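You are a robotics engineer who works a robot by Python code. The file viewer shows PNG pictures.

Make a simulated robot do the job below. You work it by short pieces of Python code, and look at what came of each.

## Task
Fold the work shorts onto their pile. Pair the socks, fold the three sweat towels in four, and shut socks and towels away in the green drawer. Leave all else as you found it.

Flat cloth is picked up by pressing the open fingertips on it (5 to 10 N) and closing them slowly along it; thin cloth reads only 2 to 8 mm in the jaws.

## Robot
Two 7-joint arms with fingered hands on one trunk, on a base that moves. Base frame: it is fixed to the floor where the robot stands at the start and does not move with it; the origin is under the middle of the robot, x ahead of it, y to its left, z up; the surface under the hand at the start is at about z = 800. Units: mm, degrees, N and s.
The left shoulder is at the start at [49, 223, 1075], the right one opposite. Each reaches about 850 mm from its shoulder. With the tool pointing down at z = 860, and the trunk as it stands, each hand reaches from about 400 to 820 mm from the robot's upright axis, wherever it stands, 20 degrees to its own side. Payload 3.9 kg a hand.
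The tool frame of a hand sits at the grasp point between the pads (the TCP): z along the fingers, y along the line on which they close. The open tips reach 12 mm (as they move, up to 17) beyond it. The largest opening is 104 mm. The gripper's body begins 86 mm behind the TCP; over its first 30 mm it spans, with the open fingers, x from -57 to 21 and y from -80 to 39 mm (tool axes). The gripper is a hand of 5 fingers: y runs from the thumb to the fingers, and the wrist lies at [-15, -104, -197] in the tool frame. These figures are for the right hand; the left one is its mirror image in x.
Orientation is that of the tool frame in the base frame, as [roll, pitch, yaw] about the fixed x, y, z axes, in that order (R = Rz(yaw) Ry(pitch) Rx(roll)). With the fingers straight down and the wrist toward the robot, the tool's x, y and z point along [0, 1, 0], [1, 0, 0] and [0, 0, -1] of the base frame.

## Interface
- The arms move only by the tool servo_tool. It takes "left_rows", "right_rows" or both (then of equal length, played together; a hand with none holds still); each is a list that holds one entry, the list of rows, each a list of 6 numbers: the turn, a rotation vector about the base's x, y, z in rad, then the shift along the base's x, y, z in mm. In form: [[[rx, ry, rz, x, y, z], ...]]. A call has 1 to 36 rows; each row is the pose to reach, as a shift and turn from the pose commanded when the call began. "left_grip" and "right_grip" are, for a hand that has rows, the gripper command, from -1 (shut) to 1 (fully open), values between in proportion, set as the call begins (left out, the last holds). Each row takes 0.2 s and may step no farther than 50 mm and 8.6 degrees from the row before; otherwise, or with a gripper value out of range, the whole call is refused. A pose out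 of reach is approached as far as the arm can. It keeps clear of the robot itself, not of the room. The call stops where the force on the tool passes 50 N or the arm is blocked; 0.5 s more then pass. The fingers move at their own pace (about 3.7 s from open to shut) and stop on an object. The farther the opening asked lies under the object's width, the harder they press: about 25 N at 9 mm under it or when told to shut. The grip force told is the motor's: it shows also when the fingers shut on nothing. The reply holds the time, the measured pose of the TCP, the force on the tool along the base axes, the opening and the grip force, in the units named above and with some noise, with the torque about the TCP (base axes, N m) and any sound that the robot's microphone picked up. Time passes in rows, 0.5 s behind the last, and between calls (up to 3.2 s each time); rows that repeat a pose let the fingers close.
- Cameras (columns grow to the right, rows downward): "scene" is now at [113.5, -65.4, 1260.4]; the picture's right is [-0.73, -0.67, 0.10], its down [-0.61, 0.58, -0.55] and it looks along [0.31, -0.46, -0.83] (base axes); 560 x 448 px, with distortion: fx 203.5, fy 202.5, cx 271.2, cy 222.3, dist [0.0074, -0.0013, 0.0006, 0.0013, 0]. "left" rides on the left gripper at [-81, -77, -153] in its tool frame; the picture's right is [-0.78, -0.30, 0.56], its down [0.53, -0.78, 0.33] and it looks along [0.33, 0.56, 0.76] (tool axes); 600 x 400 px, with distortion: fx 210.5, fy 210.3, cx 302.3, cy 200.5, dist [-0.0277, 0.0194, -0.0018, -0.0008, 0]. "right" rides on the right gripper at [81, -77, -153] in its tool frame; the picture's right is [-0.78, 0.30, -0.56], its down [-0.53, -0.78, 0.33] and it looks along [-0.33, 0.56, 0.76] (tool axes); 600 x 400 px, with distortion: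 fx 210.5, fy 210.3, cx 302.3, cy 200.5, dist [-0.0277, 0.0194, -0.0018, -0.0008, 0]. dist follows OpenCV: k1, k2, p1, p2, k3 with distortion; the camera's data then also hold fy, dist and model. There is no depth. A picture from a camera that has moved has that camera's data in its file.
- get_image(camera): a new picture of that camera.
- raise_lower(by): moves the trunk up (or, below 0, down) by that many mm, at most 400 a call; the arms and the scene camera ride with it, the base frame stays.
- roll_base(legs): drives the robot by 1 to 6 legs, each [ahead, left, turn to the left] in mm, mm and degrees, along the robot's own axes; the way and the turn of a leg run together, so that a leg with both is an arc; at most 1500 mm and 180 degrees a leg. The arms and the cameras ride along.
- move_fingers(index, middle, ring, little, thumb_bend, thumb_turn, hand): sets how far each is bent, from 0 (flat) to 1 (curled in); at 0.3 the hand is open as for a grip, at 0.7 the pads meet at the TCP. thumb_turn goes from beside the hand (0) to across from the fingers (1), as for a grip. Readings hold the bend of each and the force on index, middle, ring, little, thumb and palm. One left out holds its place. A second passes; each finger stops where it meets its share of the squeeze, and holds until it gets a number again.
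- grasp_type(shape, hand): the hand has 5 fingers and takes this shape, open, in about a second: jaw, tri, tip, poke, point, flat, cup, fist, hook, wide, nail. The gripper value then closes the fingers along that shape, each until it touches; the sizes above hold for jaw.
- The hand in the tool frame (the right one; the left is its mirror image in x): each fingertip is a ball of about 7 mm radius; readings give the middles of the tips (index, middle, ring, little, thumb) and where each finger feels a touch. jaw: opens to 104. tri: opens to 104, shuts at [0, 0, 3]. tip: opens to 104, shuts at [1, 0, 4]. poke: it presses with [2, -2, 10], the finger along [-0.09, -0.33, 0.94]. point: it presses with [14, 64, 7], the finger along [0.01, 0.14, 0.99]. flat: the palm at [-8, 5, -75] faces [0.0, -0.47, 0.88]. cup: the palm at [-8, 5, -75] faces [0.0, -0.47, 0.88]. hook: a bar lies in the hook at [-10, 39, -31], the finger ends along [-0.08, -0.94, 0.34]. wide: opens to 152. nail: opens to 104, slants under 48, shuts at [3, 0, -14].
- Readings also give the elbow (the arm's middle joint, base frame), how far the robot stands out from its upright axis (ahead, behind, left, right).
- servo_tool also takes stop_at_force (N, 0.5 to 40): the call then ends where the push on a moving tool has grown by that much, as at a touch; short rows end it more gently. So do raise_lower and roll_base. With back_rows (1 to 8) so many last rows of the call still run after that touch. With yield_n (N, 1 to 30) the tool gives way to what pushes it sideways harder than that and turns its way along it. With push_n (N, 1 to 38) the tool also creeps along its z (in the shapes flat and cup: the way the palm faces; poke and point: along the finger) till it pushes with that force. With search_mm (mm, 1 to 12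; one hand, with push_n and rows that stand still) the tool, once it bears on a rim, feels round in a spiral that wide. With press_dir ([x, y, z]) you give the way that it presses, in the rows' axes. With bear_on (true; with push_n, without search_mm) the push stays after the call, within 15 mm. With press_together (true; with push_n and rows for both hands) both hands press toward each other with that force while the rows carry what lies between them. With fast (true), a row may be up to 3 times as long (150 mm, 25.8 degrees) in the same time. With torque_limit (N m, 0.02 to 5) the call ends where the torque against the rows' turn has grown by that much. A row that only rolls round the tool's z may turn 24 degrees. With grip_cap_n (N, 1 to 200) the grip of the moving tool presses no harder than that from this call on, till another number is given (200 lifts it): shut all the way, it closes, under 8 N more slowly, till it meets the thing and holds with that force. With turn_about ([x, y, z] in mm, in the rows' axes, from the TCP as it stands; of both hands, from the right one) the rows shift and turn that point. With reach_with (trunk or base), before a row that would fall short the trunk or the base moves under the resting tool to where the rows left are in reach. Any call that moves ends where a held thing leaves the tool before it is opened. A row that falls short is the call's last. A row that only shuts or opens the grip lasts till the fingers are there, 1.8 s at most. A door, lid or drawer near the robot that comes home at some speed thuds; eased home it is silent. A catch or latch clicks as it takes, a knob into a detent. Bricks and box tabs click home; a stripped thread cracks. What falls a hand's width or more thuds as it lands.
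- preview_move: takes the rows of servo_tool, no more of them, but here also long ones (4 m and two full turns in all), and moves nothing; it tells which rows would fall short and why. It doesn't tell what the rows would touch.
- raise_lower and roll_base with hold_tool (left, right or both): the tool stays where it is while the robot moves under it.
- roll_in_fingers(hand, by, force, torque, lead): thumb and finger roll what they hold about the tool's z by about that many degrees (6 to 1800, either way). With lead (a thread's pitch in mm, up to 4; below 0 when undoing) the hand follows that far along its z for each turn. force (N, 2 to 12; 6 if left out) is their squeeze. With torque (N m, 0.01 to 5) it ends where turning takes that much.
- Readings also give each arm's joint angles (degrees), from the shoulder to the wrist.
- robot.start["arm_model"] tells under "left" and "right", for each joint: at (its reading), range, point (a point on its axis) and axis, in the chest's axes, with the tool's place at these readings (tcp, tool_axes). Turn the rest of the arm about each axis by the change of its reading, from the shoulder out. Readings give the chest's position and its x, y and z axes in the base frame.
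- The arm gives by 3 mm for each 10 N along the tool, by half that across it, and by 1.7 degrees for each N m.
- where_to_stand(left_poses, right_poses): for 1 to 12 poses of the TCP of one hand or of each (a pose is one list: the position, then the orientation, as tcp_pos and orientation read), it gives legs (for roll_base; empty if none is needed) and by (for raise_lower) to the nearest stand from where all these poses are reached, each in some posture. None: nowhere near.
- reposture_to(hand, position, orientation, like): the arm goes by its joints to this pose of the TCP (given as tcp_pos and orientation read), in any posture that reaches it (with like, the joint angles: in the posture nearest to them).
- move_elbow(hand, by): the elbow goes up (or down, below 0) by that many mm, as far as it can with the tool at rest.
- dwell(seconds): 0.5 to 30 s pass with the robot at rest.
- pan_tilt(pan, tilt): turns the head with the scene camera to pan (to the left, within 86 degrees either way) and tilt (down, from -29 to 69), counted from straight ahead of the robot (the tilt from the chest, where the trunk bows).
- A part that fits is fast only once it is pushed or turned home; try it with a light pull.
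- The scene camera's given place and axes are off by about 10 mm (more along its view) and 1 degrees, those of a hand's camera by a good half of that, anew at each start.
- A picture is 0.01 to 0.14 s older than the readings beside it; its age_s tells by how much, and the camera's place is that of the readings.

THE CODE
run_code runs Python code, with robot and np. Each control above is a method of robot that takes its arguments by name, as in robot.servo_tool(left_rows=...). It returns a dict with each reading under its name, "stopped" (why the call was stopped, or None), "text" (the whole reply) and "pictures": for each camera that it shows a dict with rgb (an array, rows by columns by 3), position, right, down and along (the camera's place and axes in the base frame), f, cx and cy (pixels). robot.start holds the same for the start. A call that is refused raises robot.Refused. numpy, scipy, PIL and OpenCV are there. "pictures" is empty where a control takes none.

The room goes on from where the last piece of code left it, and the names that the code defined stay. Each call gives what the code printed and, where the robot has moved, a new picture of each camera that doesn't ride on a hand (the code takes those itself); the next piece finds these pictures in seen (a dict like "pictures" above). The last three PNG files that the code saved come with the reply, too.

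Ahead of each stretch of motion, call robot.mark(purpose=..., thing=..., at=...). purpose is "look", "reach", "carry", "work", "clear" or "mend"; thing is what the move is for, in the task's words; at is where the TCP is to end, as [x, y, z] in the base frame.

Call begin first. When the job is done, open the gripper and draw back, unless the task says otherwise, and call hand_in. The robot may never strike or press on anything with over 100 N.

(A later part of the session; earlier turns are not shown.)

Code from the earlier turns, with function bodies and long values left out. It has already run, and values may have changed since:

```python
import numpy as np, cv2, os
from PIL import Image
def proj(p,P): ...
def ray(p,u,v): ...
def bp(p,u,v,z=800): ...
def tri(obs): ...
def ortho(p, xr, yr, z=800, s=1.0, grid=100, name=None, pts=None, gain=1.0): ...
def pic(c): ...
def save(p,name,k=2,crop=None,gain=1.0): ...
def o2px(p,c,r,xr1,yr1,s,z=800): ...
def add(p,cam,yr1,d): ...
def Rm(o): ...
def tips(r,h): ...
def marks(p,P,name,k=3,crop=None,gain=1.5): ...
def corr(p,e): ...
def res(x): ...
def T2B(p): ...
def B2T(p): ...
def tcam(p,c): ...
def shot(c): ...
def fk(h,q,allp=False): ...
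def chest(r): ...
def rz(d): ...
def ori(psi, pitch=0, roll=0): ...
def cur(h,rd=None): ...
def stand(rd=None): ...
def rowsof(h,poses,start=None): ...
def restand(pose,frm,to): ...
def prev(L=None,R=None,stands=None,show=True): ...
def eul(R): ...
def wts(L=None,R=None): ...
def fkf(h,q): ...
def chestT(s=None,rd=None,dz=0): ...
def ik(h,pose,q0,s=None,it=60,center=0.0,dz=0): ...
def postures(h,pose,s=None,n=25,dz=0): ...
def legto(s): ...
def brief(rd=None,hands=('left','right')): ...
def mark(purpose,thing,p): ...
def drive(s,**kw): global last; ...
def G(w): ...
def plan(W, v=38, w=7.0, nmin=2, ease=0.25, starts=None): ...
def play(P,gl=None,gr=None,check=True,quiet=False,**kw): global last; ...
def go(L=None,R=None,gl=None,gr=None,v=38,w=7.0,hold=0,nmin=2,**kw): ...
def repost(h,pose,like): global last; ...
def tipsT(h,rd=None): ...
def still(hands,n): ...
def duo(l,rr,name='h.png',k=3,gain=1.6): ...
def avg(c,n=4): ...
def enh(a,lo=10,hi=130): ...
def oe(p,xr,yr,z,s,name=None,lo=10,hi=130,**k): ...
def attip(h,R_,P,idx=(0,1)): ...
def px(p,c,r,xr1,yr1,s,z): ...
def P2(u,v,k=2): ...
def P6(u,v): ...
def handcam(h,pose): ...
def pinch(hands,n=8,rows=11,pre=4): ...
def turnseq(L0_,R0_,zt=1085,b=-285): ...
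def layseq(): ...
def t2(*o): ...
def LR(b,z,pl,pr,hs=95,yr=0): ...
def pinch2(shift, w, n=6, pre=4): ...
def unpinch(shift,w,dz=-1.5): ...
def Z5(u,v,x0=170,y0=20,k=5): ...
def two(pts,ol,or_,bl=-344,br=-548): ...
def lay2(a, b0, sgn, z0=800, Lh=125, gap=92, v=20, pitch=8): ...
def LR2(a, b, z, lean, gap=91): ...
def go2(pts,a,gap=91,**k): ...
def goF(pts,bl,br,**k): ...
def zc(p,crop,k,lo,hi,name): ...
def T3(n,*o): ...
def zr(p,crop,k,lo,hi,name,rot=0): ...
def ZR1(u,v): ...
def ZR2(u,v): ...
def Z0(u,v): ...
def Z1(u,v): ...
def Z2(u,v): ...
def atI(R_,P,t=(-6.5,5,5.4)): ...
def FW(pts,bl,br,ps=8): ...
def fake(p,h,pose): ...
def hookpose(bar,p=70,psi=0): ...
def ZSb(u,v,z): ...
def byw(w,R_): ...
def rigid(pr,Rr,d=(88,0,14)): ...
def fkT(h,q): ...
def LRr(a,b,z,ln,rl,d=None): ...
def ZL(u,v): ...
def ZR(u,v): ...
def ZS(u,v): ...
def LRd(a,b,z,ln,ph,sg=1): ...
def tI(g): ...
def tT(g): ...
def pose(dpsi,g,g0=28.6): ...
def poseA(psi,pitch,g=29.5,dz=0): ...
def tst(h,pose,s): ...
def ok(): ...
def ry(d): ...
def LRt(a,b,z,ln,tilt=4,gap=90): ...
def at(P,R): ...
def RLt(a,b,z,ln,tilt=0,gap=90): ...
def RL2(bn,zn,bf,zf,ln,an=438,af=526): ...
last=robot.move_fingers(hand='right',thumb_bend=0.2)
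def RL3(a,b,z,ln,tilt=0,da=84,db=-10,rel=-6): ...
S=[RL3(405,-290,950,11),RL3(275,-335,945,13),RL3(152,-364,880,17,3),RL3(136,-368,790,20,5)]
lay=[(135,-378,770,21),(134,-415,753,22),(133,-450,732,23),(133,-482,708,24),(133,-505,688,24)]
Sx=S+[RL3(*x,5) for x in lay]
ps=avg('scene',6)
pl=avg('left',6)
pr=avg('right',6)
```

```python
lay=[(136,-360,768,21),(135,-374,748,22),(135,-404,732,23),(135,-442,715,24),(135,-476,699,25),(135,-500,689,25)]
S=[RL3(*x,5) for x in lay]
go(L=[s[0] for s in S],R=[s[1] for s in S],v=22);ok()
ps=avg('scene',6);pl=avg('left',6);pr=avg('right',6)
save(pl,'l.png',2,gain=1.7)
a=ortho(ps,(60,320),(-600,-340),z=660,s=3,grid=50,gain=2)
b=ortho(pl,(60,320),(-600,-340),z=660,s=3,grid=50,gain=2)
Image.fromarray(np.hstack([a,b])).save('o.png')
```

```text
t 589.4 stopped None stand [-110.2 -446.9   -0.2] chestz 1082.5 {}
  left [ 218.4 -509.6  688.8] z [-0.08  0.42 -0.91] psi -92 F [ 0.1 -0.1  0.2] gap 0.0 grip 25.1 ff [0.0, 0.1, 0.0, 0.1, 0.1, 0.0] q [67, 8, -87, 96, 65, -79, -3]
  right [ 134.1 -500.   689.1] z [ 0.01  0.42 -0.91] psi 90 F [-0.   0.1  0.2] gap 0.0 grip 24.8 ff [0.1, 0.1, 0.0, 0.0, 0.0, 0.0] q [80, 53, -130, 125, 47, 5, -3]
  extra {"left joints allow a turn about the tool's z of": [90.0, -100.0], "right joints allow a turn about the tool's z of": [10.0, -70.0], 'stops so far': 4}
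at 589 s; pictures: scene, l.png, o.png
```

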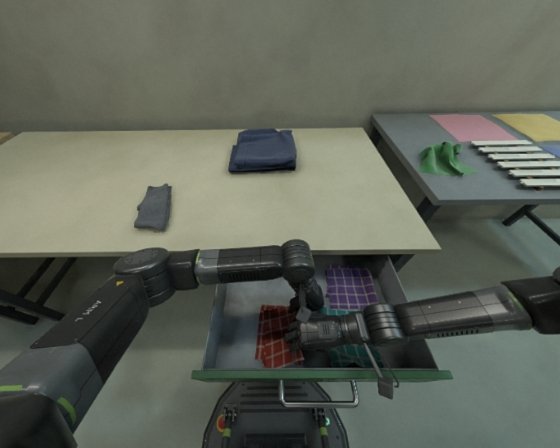

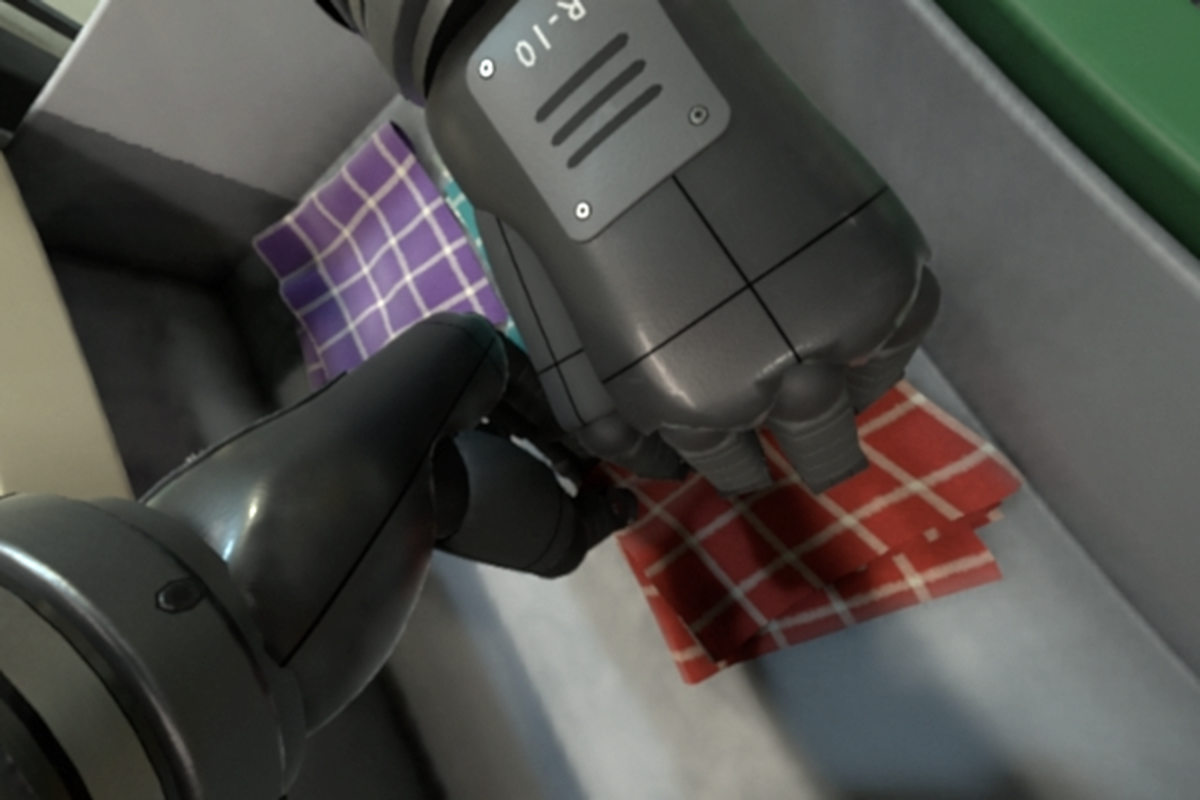

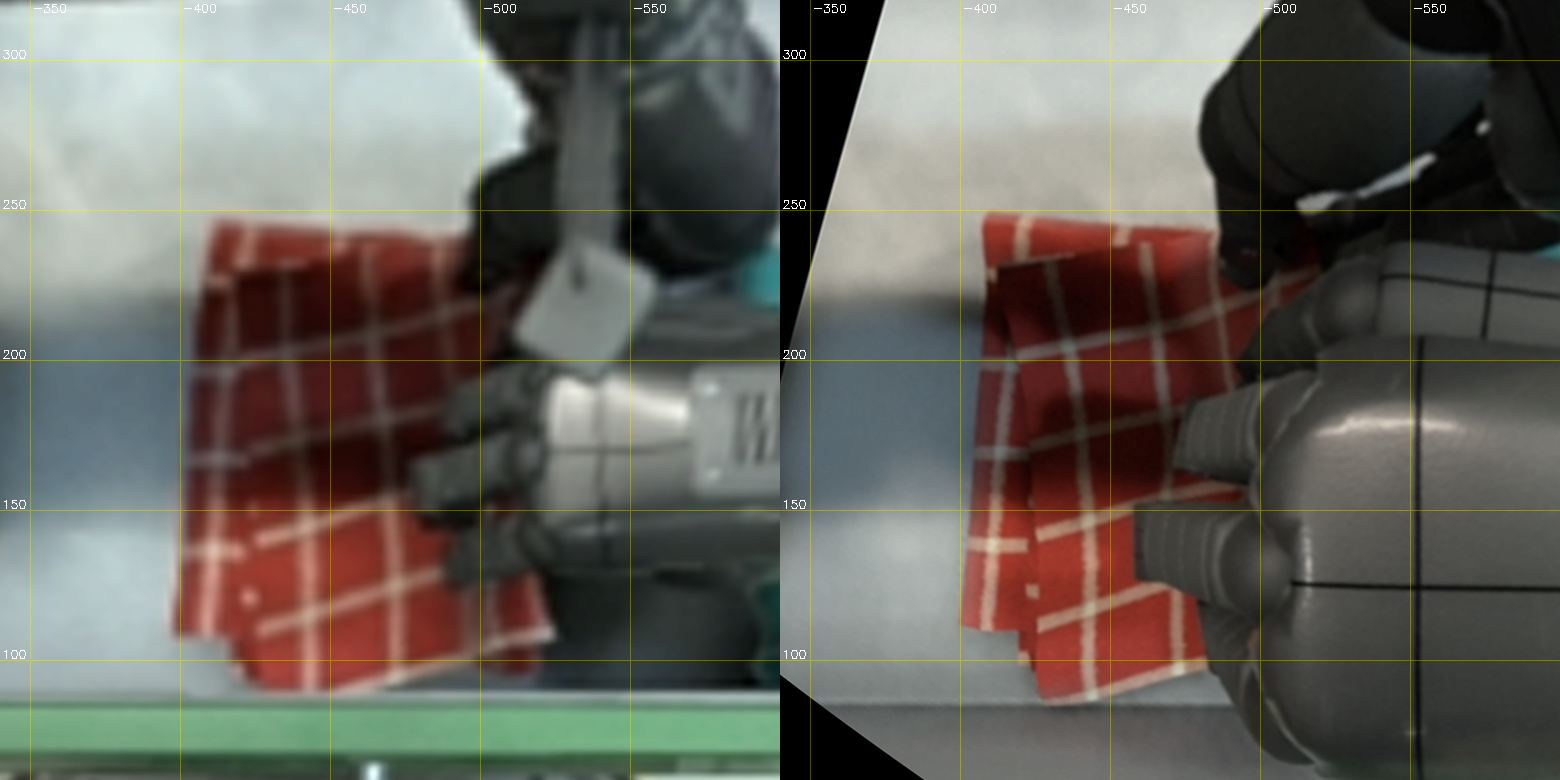

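```python
mark('clear','red sweat towel',[140,-530,750])
unpinch({'left':19,'right':-21},44,dz=0);ok()
pL,RL=cur('left');pR,RR=cur('right')
go(L=[(pL+[1,-8,10],RL),(pL+[6,-10,30],RL),(pL+[20,10,80],ry(4)@ori(-90,-14))],R=[(pR+[1,-10,10],RR),(pR+[3,-16,30],RR),(pR+[16,-40,70],ry(2)@ori(88,16))],v=20);ok()
ps=avg('scene',6);pl=avg('left',6);pr=avg('right',6)
save(pl,'l.png',2,gain=1.7)
a=ortho(ps,(60,320),(-600,-340),z=660,s=3,grid=50,gain=2)
b=ortho(pl,(60,320),(-600,-340),z=660,s=3,grid=50,gain=2)
Image.fromarray(np.hstack([a,b])).save('o.png')
```

```text
t 591.3 stopped None stand [-110.2 -446.9   -0.2] chestz 1082.5 {}
  left [ 217.6 -528.9  688.4] z [-0.08  0.42 -0.9 ] psi -92 F [0.4 0.4 0. ] gap 43.0 grip 0.1 ff [0.0, 0.0, 0.0, 0.0, 0.0, 0.0] q [67, 5, -87, 94, 65, -80, -3]
  right [ 134.  -520.6  689. ] z [ 0.01  0.42 -0.91] psi 90 F [-0.6  0.1  0.2] gap 43.2 grip 0.1 ff [0.0, 0.0, 0.0, 0.1, 0.0, 0.0] q [86, 55, -137, 124, 44, 10, -2]
  extra {"left joints allow a turn about the tool's z of": [80.0, -100.0], "right joints allow a turn about the tool's z of": [10.0, -70.0], 'stops so far': 4}
t 593.1 stopped None stand [-110.2 -446.9   -0.2] chestz 1082.1 {}
  left [ 237.9 -519.2  768.9] z [-0.07  0.24 -0.97] psi -91 F [ 0.4  0.2 -0.1] gap 43.0 grip 0.1 ff [0.0, 0.0, 0.0, 0.1, 0.0, 0.0] q [70, 13, -78, 104, 71, -79, -4]
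  right [ 150.5 -561.1  758.5] z [-0.02  0.28 -0.96] psi 88 F [-0.4 -0.3  0.2] gap 43.2 grip 0.0 ff [0.1, 0.1, 0.0, 0.0, 0.0, 0.0] q [111, 62, -145, 135, -48, 9, 105]
  extra {"left joints allow a turn about the tool's z of": [130.0, -130.0], "right joints allow a turn about the tool's z of": [0.0, -120.0], 'stops so far': 4}
at 593 s; pictures: scene, l.png, o.png
```

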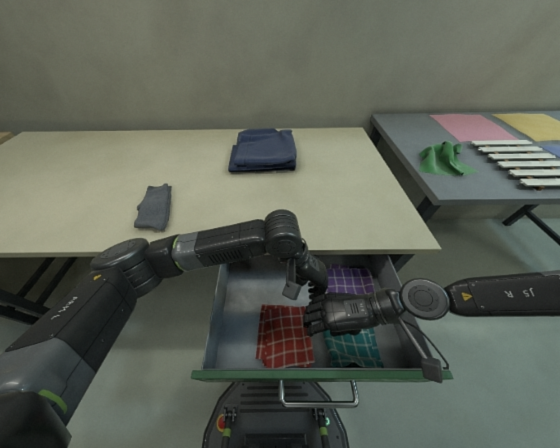

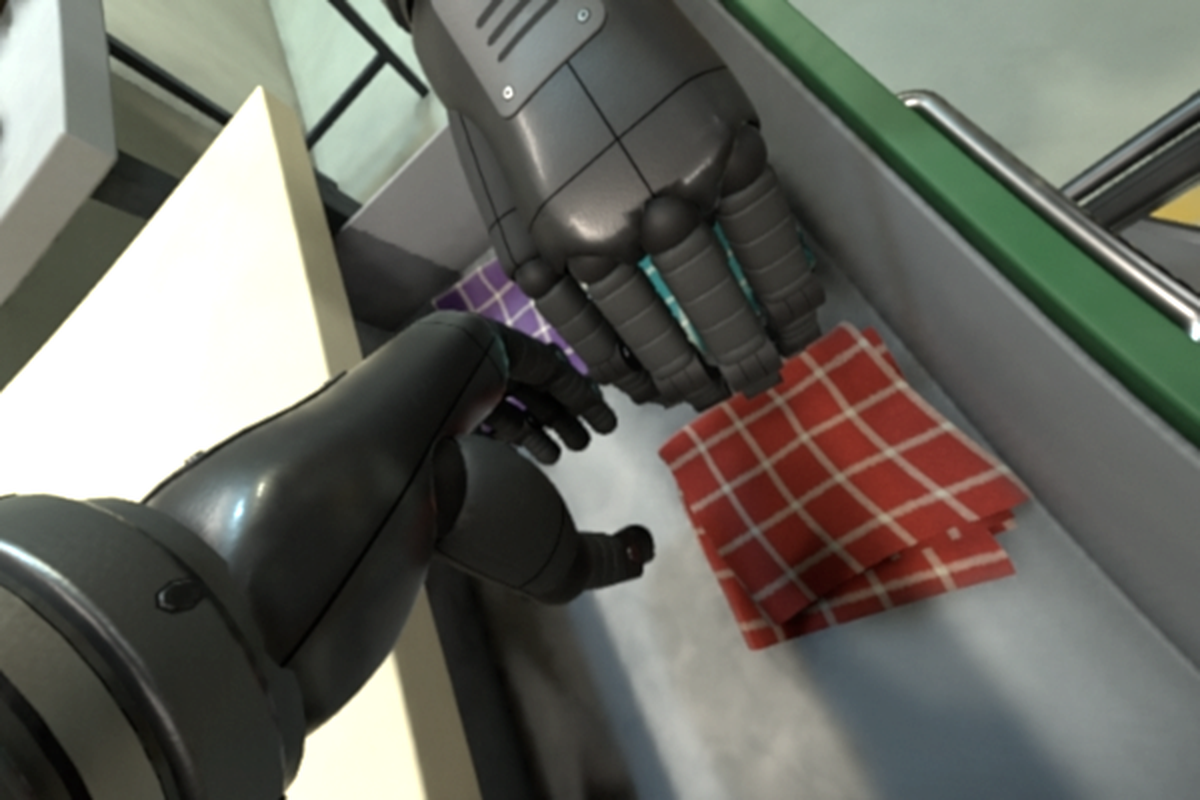

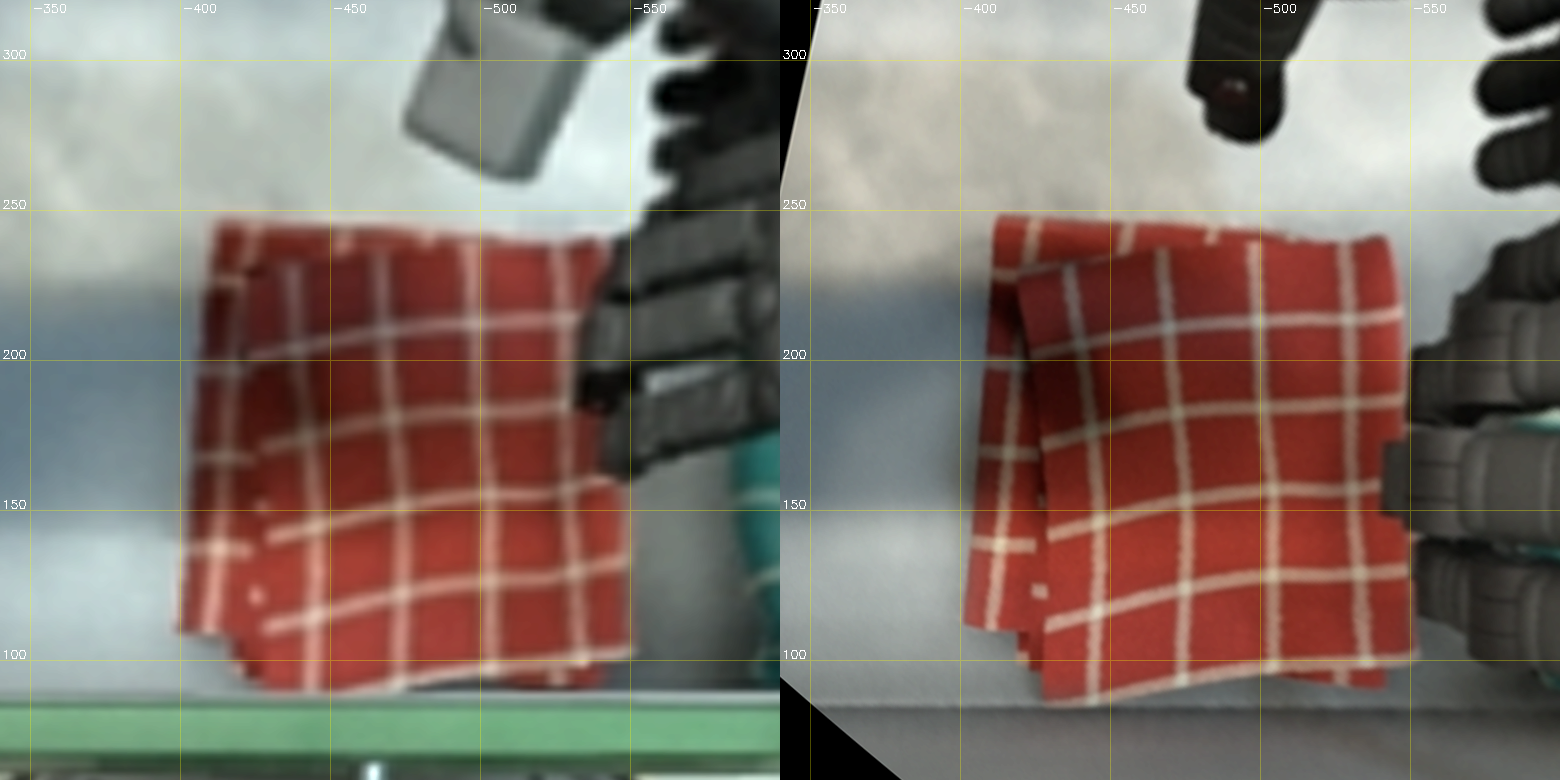

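```python
ortho(ps,(380,700),(-160,80),z=808,s=3,grid=50,gain=1.4,name='o0.png')
Lw=[([262,-470,865],ori(-82,-5)),([350,-260,905],ori(-40)),([425,-70,880],ori(8))]
Rw=[([195,-630,830],ori(82,12)),([270,-720,880],ori(68,10)),([320,-770,890],ori(55,10))]
prev(L=Lw,R=Rw)
mark('reach','socks',[440,-57,818])
go(L=Lw,R=Rw,gl=G(50),v=44,w=8);ok()
ps=avg('scene',6);pl=avg('left',8)
save(pl,'l.png',2,gain=1.3)
ortho(pl,(380,700),(-160,80),z=808,s=3,grid=50,gain=1.5,name='o.png',pts=tipsT('left'));
```

```text
every row is in reach
left fingertips at the last pose, as now bent (base frame): [[431.0, -161.0, 876.0], [432.0, -144.0, 876.0], [433.0, -128.0, 880.0], [436.0, -113.0, 892.0], [373.0, -151.0, 877.0]]
right fingertips at the last pose, as now bent (base frame): [[177.0, -794.0, 891.0], [189.0, -806.0, 891.0], [201.0, -818.0, 895.0], [211.0, -829.0, 908.0], [139.0, -838.0, 882.0]]
t 597.2 stopped None stand [-110.2 -446.9   -0.2] chestz 1081.3 {}
  left [424.9 -68.9 879.6] z [-0.  0. -1.] psi 8 F [ 0.4 -0.  -0.2] gap 48.2 grip 0.0 ff [0.1, 0.0, 0.0, 0.0, 0.1, 0.0] q [67, 68, -52, 106, 58, -74, 42]
  right [ 319.7 -769.2  889.6] z [ 0.1   0.14 -0.99] psi 55 F [-0.5 -0.1 -0.2] gap 43.2 grip 0.0 ff [0.0, 0.1, 0.0, 0.0, 0.0, 0.0] q [123, 88, -118, 112, -60, 49, 137]
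  extra {"left joints allow a turn about the tool's z of": [180.0, -150.0], "right joints allow a turn about the tool's z of": [20.0, -330.0], 'stops so far': 4}
at 597 s; pictures: scene, o0.png, l.png, o.png
```

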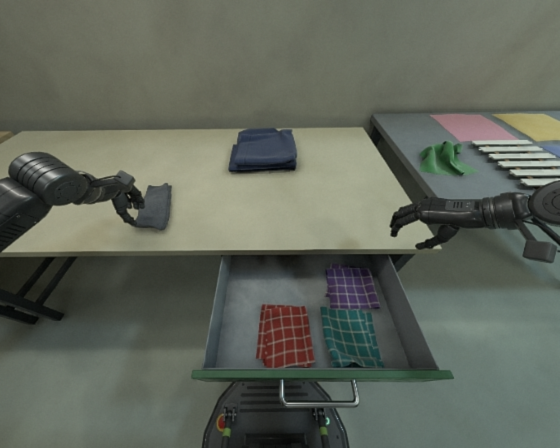

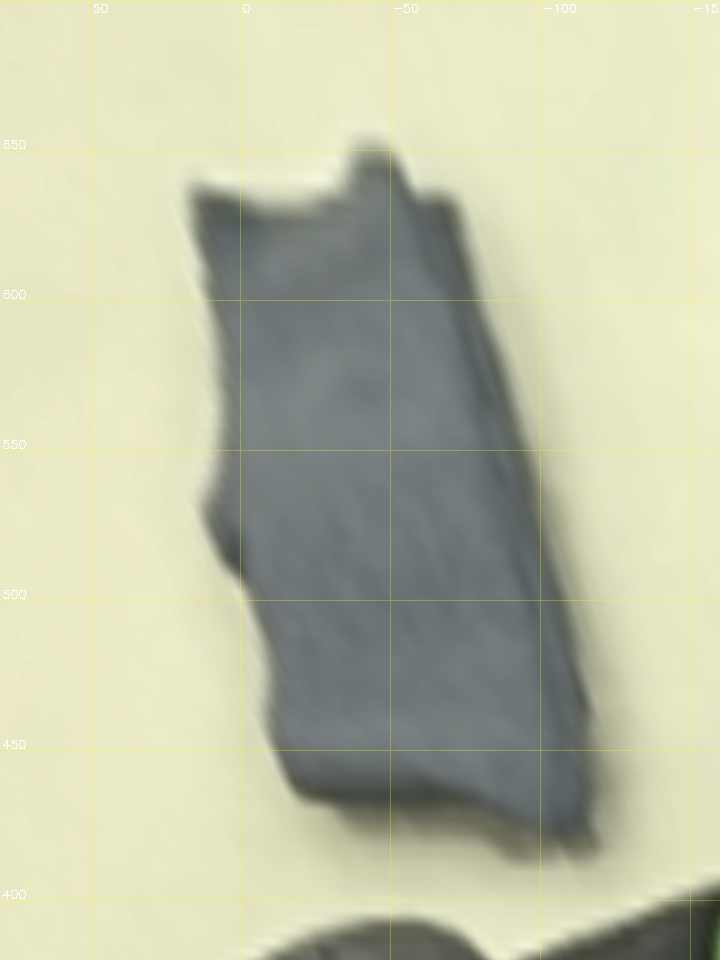

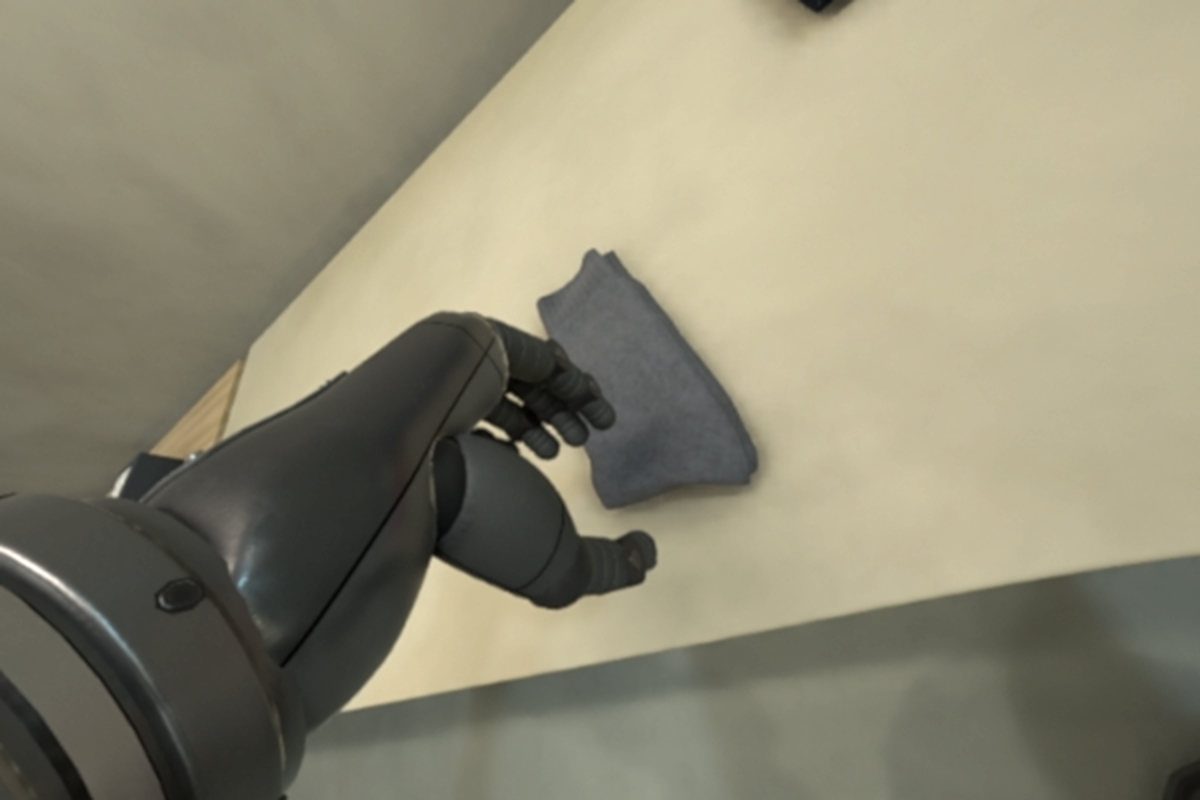

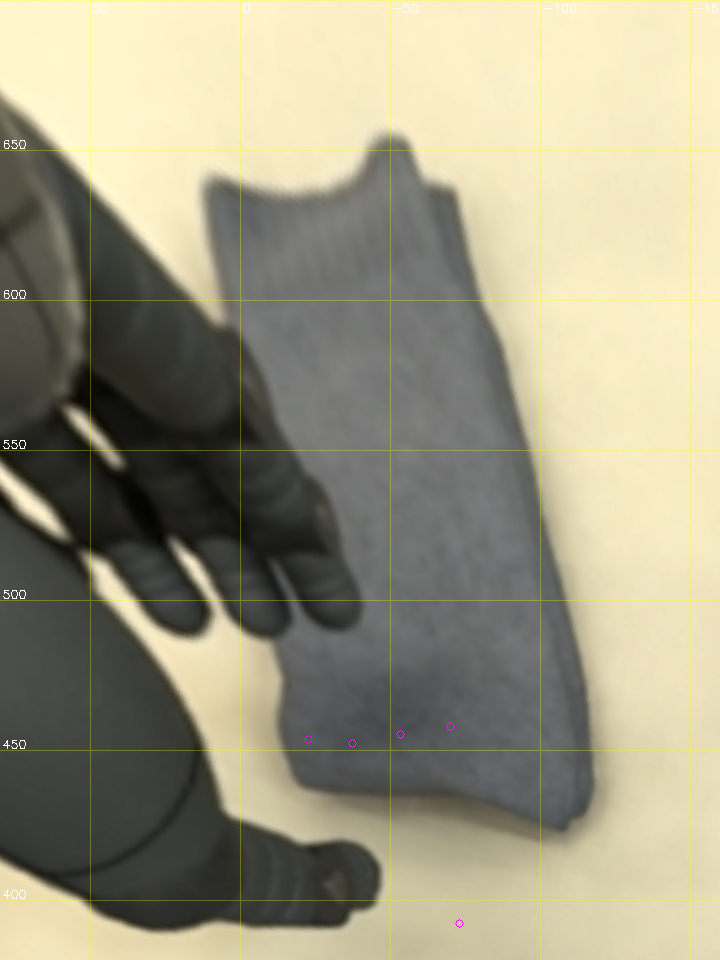

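```python
Rk=ori(9,4,0)
p=np.array([443,-64,822.])
go(L=[([440,-65,845],Rk),(p,Rk)],gl=G(48),v=18);ok()
play(still(['left'],7),push_n=7,check=False);ok()
print(tipsT('left').round(1))
pl=avg('left',4);zr(pl,(220,110,420,310),5,10,190,'l0.png')
pinch2({'left':22},48,n=7,pre=1);ok()
pl=avg('left',4);zr(pl,(220,110,420,310),5,10,190,'l.png')
```

```text
t 598.6 stopped None stand [-110.2 -446.9   -0.2] chestz 1081.3 {}
  left [442.4 -64.5 821.7] z [ 0.07  0.01 -1.  ] psi 9 F [0.6 0.1 0.1] gap 47.5 grip 0.2 ff [0.0, 0.0, 0.0, 0.1, 0.0, 0.0] q [59, 67, -53, 104, 48, -63, 47]
  extra {"left joints allow a turn about the tool's z of": [180.0, -150.0], 'stops so far': 4}
t 600.5 stopped None stand [-110.2 -446.9   -0.2] chestz 1081.3 {}
  left [444.1 -63.3 815.3] z [ 0.08  0.01 -1.  ] psi 9 F [-0.   1.1  7.4] gap 47.3 grip 0.0 ff [0.0, 0.1, 0.1, 0.1, 0.0, 0.0] q [58, 67, -54, 104, 46, -62, 47]
  extra {'left_mean force': [0.61, 0.34, 3.99], 'right_mean force': [-0.55, 0.32, -0.08], "left joints allow a turn about the tool's z of": [180.0, -150.0], 'stops so far': 4}
[[476.5 -63.3 813.9]
 [473.1 -48.3 813.6]
 [470.4 -31.7 818. ]
 [469.8 -16.4 830.6]
 [411.9 -68.  810. ]]
t 604.1 stopped None stand [-110.2 -446.9   -0.2] chestz 1081.3 {}
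  left [466.1 -60.1 817.4] z [ 0.08  0.01 -1.  ] psi 9 F [0.6 0.4 6.8] gap 0.7 grip 25.1 ff [0.1, 0.0, 0.0, 0.1, 0.1, 0.0] q [60, 64, -53, 98, 47, -62, 44]
  extra {'left_mean force': [1.12, 0.74, 7.38], 'right_mean force': [-0.57, 0.35, -0.1], "left joints allow a turn about the tool's z of": [130.0, -160.0], 'stops so far': 4}
at 604 s; pictures: scene, l0.png, l.png
```

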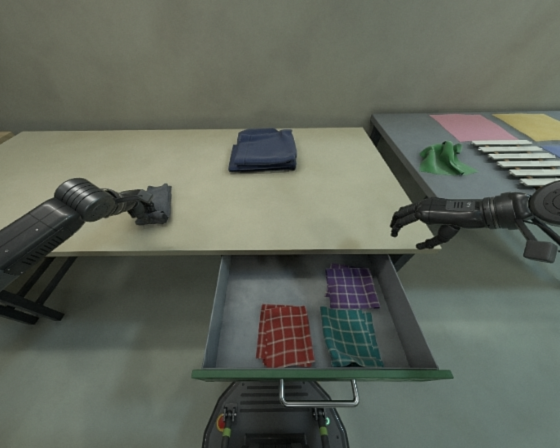

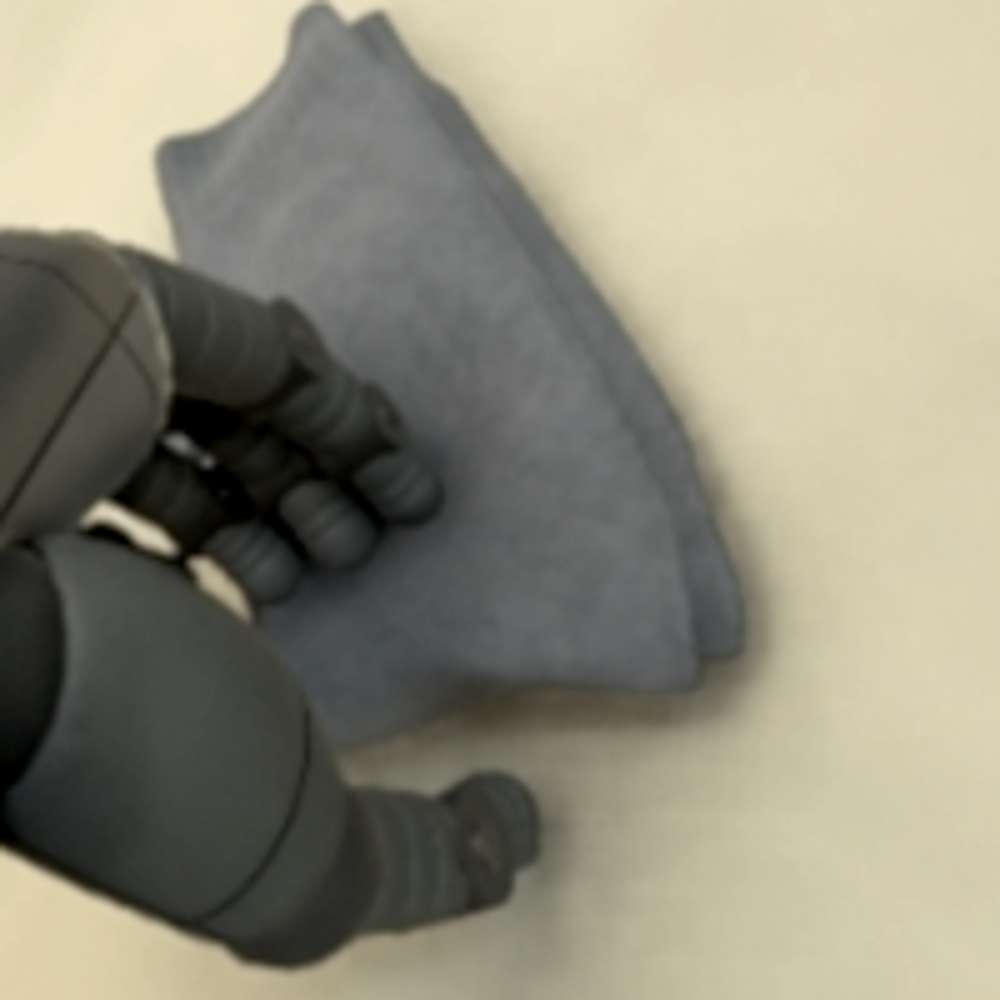

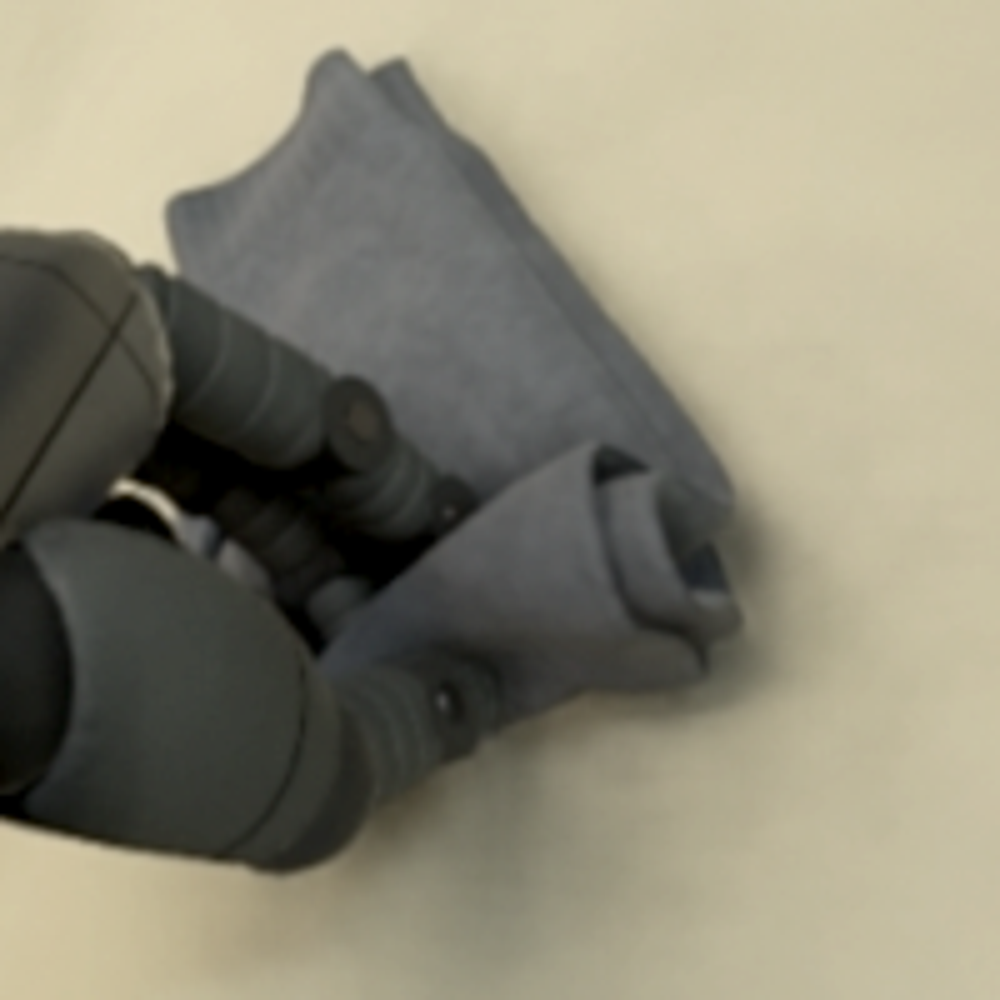

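```python
W=[([478,-58,860],ori(9,7)),([510,-53,940],ori(9,10)),([505,-62,1010],ori(5,10))]
W2=[([400,-190,1020],ori(-40,2)),([292,-335,990],ori(-88,-8)),([286,-342,870],ori(-90,-12))]
W3=[([290,-400,815],ry(-4)@ori(-90,-18)),([300,-480,755],ry(-12)@ori(-90,-22)),([314,-552,695],ry(-20)@ori(-90,-24))]
prev(L=W+W2+W3)
mark('carry','socks',[314,-552,692])
go(L=W,v=26);ok()
ps=avg('scene',6);pl=avg('left',6);pr=avg('right',6)
save(pl,'l.png',2,gain=1.3);zr(ps,(60,90,220,250),6,10,200,'s.png');save(pr,'r.png',2,gain=1.3)
```

```text
every row is in reach
left fingertips at the last pose, as now bent (base frame): [[186.0, -605.0, 680.0], [208.0, -612.0, 687.0], [223.0, -612.0, 698.0], [230.0, -619.0, 714.0], [196.0, -594.0, 691.0]]
t 607.2 stopped None stand [-110.2 -446.9   -0.2] chestz 1082.4 {}
  left [ 504.3  -62.5 1005.4] z [ 0.16  0.02 -0.99] psi 5 F [ 0.9  0.2 -0.4] gap 0.2 grip 24.7 ff [0.1, 0.0, 0.1, 0.0, 0.0, 0.1] q [82, 57, -47, 90, 57, -79, 28]
  extra {"left joints allow a turn about the tool's z of": [100.0, -130.0], 'stops so far': 4}
at 608 s; pictures: scene, l.png, s.png, r.png
```

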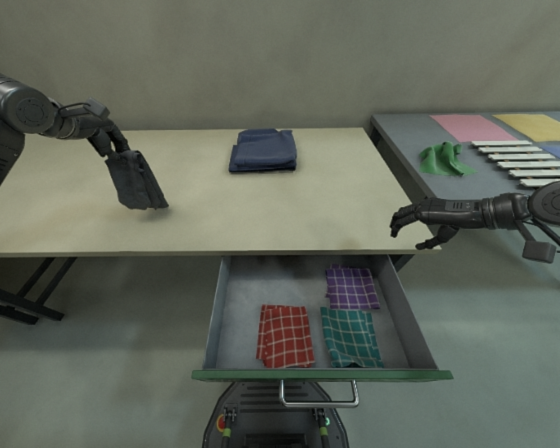

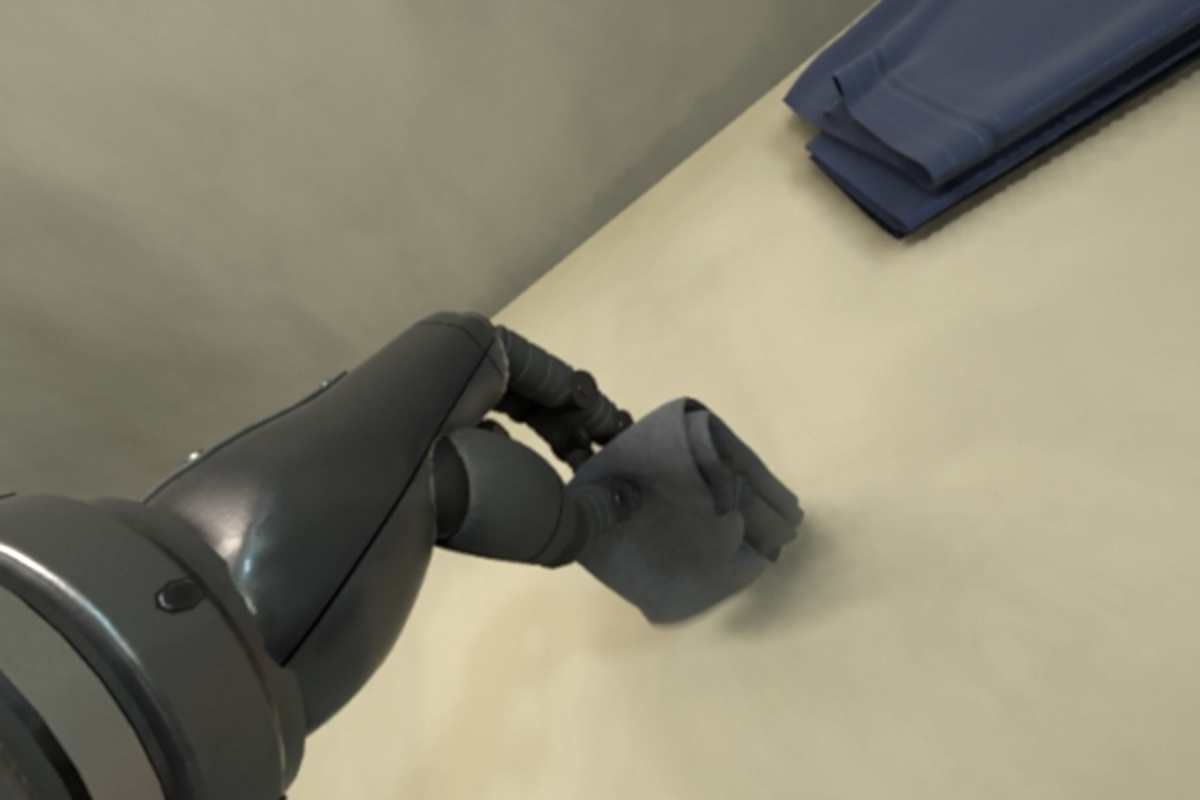

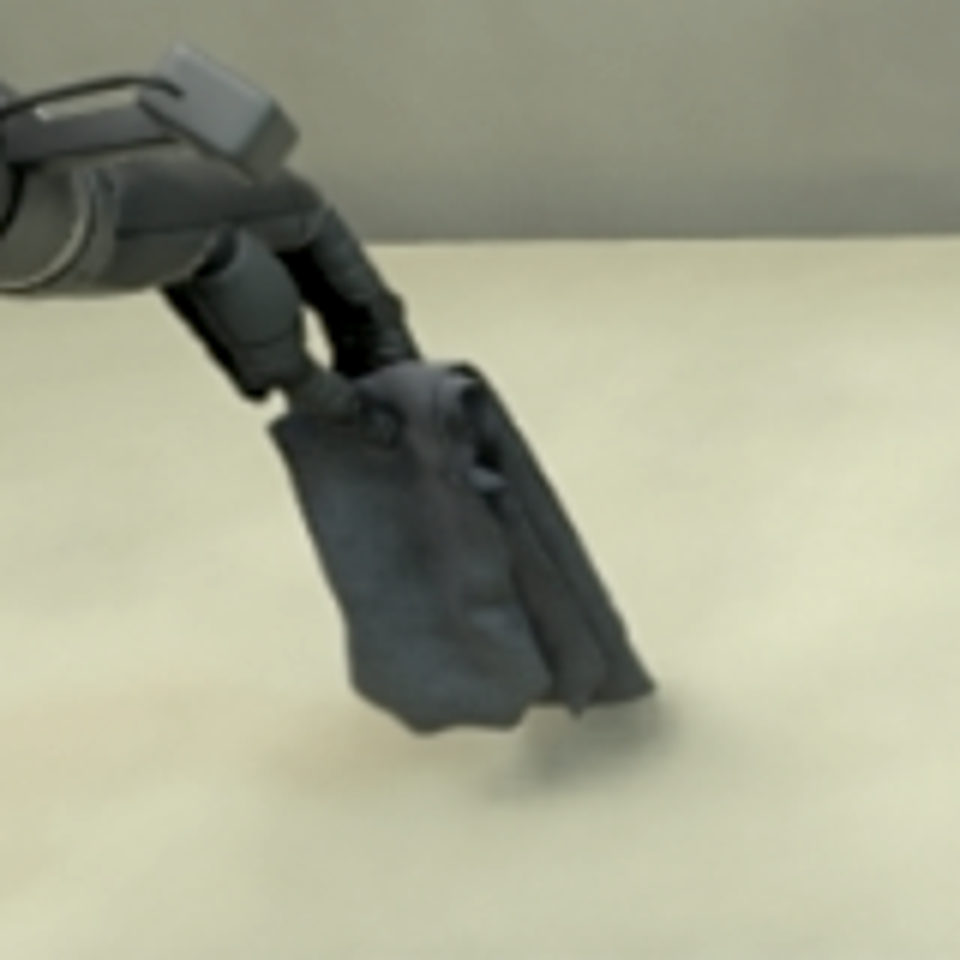

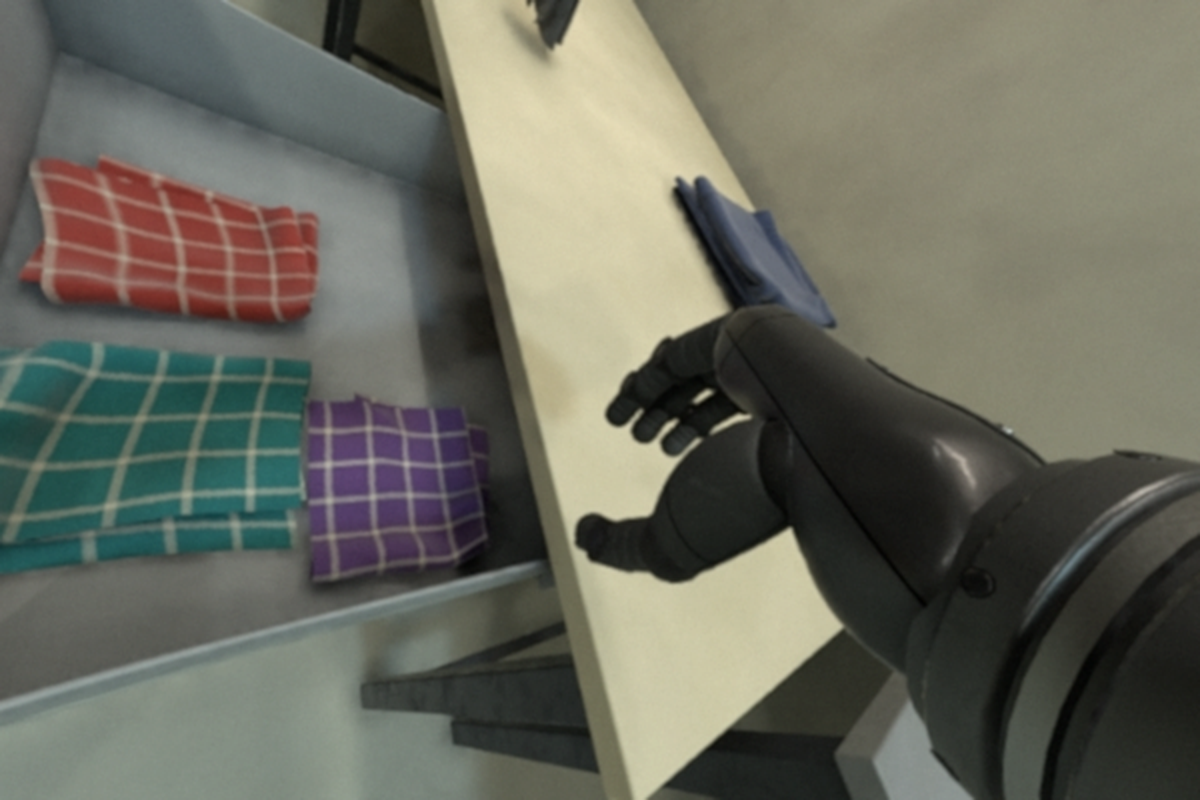

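```python
W2=[([410,-190,1022],ori(-40,3)),([305,-352,1005],ori(-86,-6)),([294,-362,930],ori(-90,-10)),([296,-352,866],ry(-4)@ori(-90,-12))]
go(L=W2,v=28,w=6);ok()
ps=avg('scene',6);pl=avg('left',6);pr=avg('right',6)
save(pl,'l.png',2,gain=1.5);zr(ps,(170,190,330,350),6,10,200,'s.png');save(pr,'r.png',2,gain=1.5)
```

```text
t 615.5 stopped None stand [-110.2 -446.9   -0.2] chestz 1081.2 {}
  left [ 296.5 -352.6  865.5] z [ 0.07  0.2  -0.98] psi -89 F [ 0.6  0.3 -0.1] gap 0.0 grip 24.9 ff [0.0, 0.0, 0.0, 0.0, 0.0, 0.0] q [73, 39, -59, 117, 84, -86, -20]
  extra {"left joints allow a turn about the tool's z of": [170.0, -160.0], 'stops so far': 4}
at 616 s; pictures: scene, l.png, s.png, r.png
```

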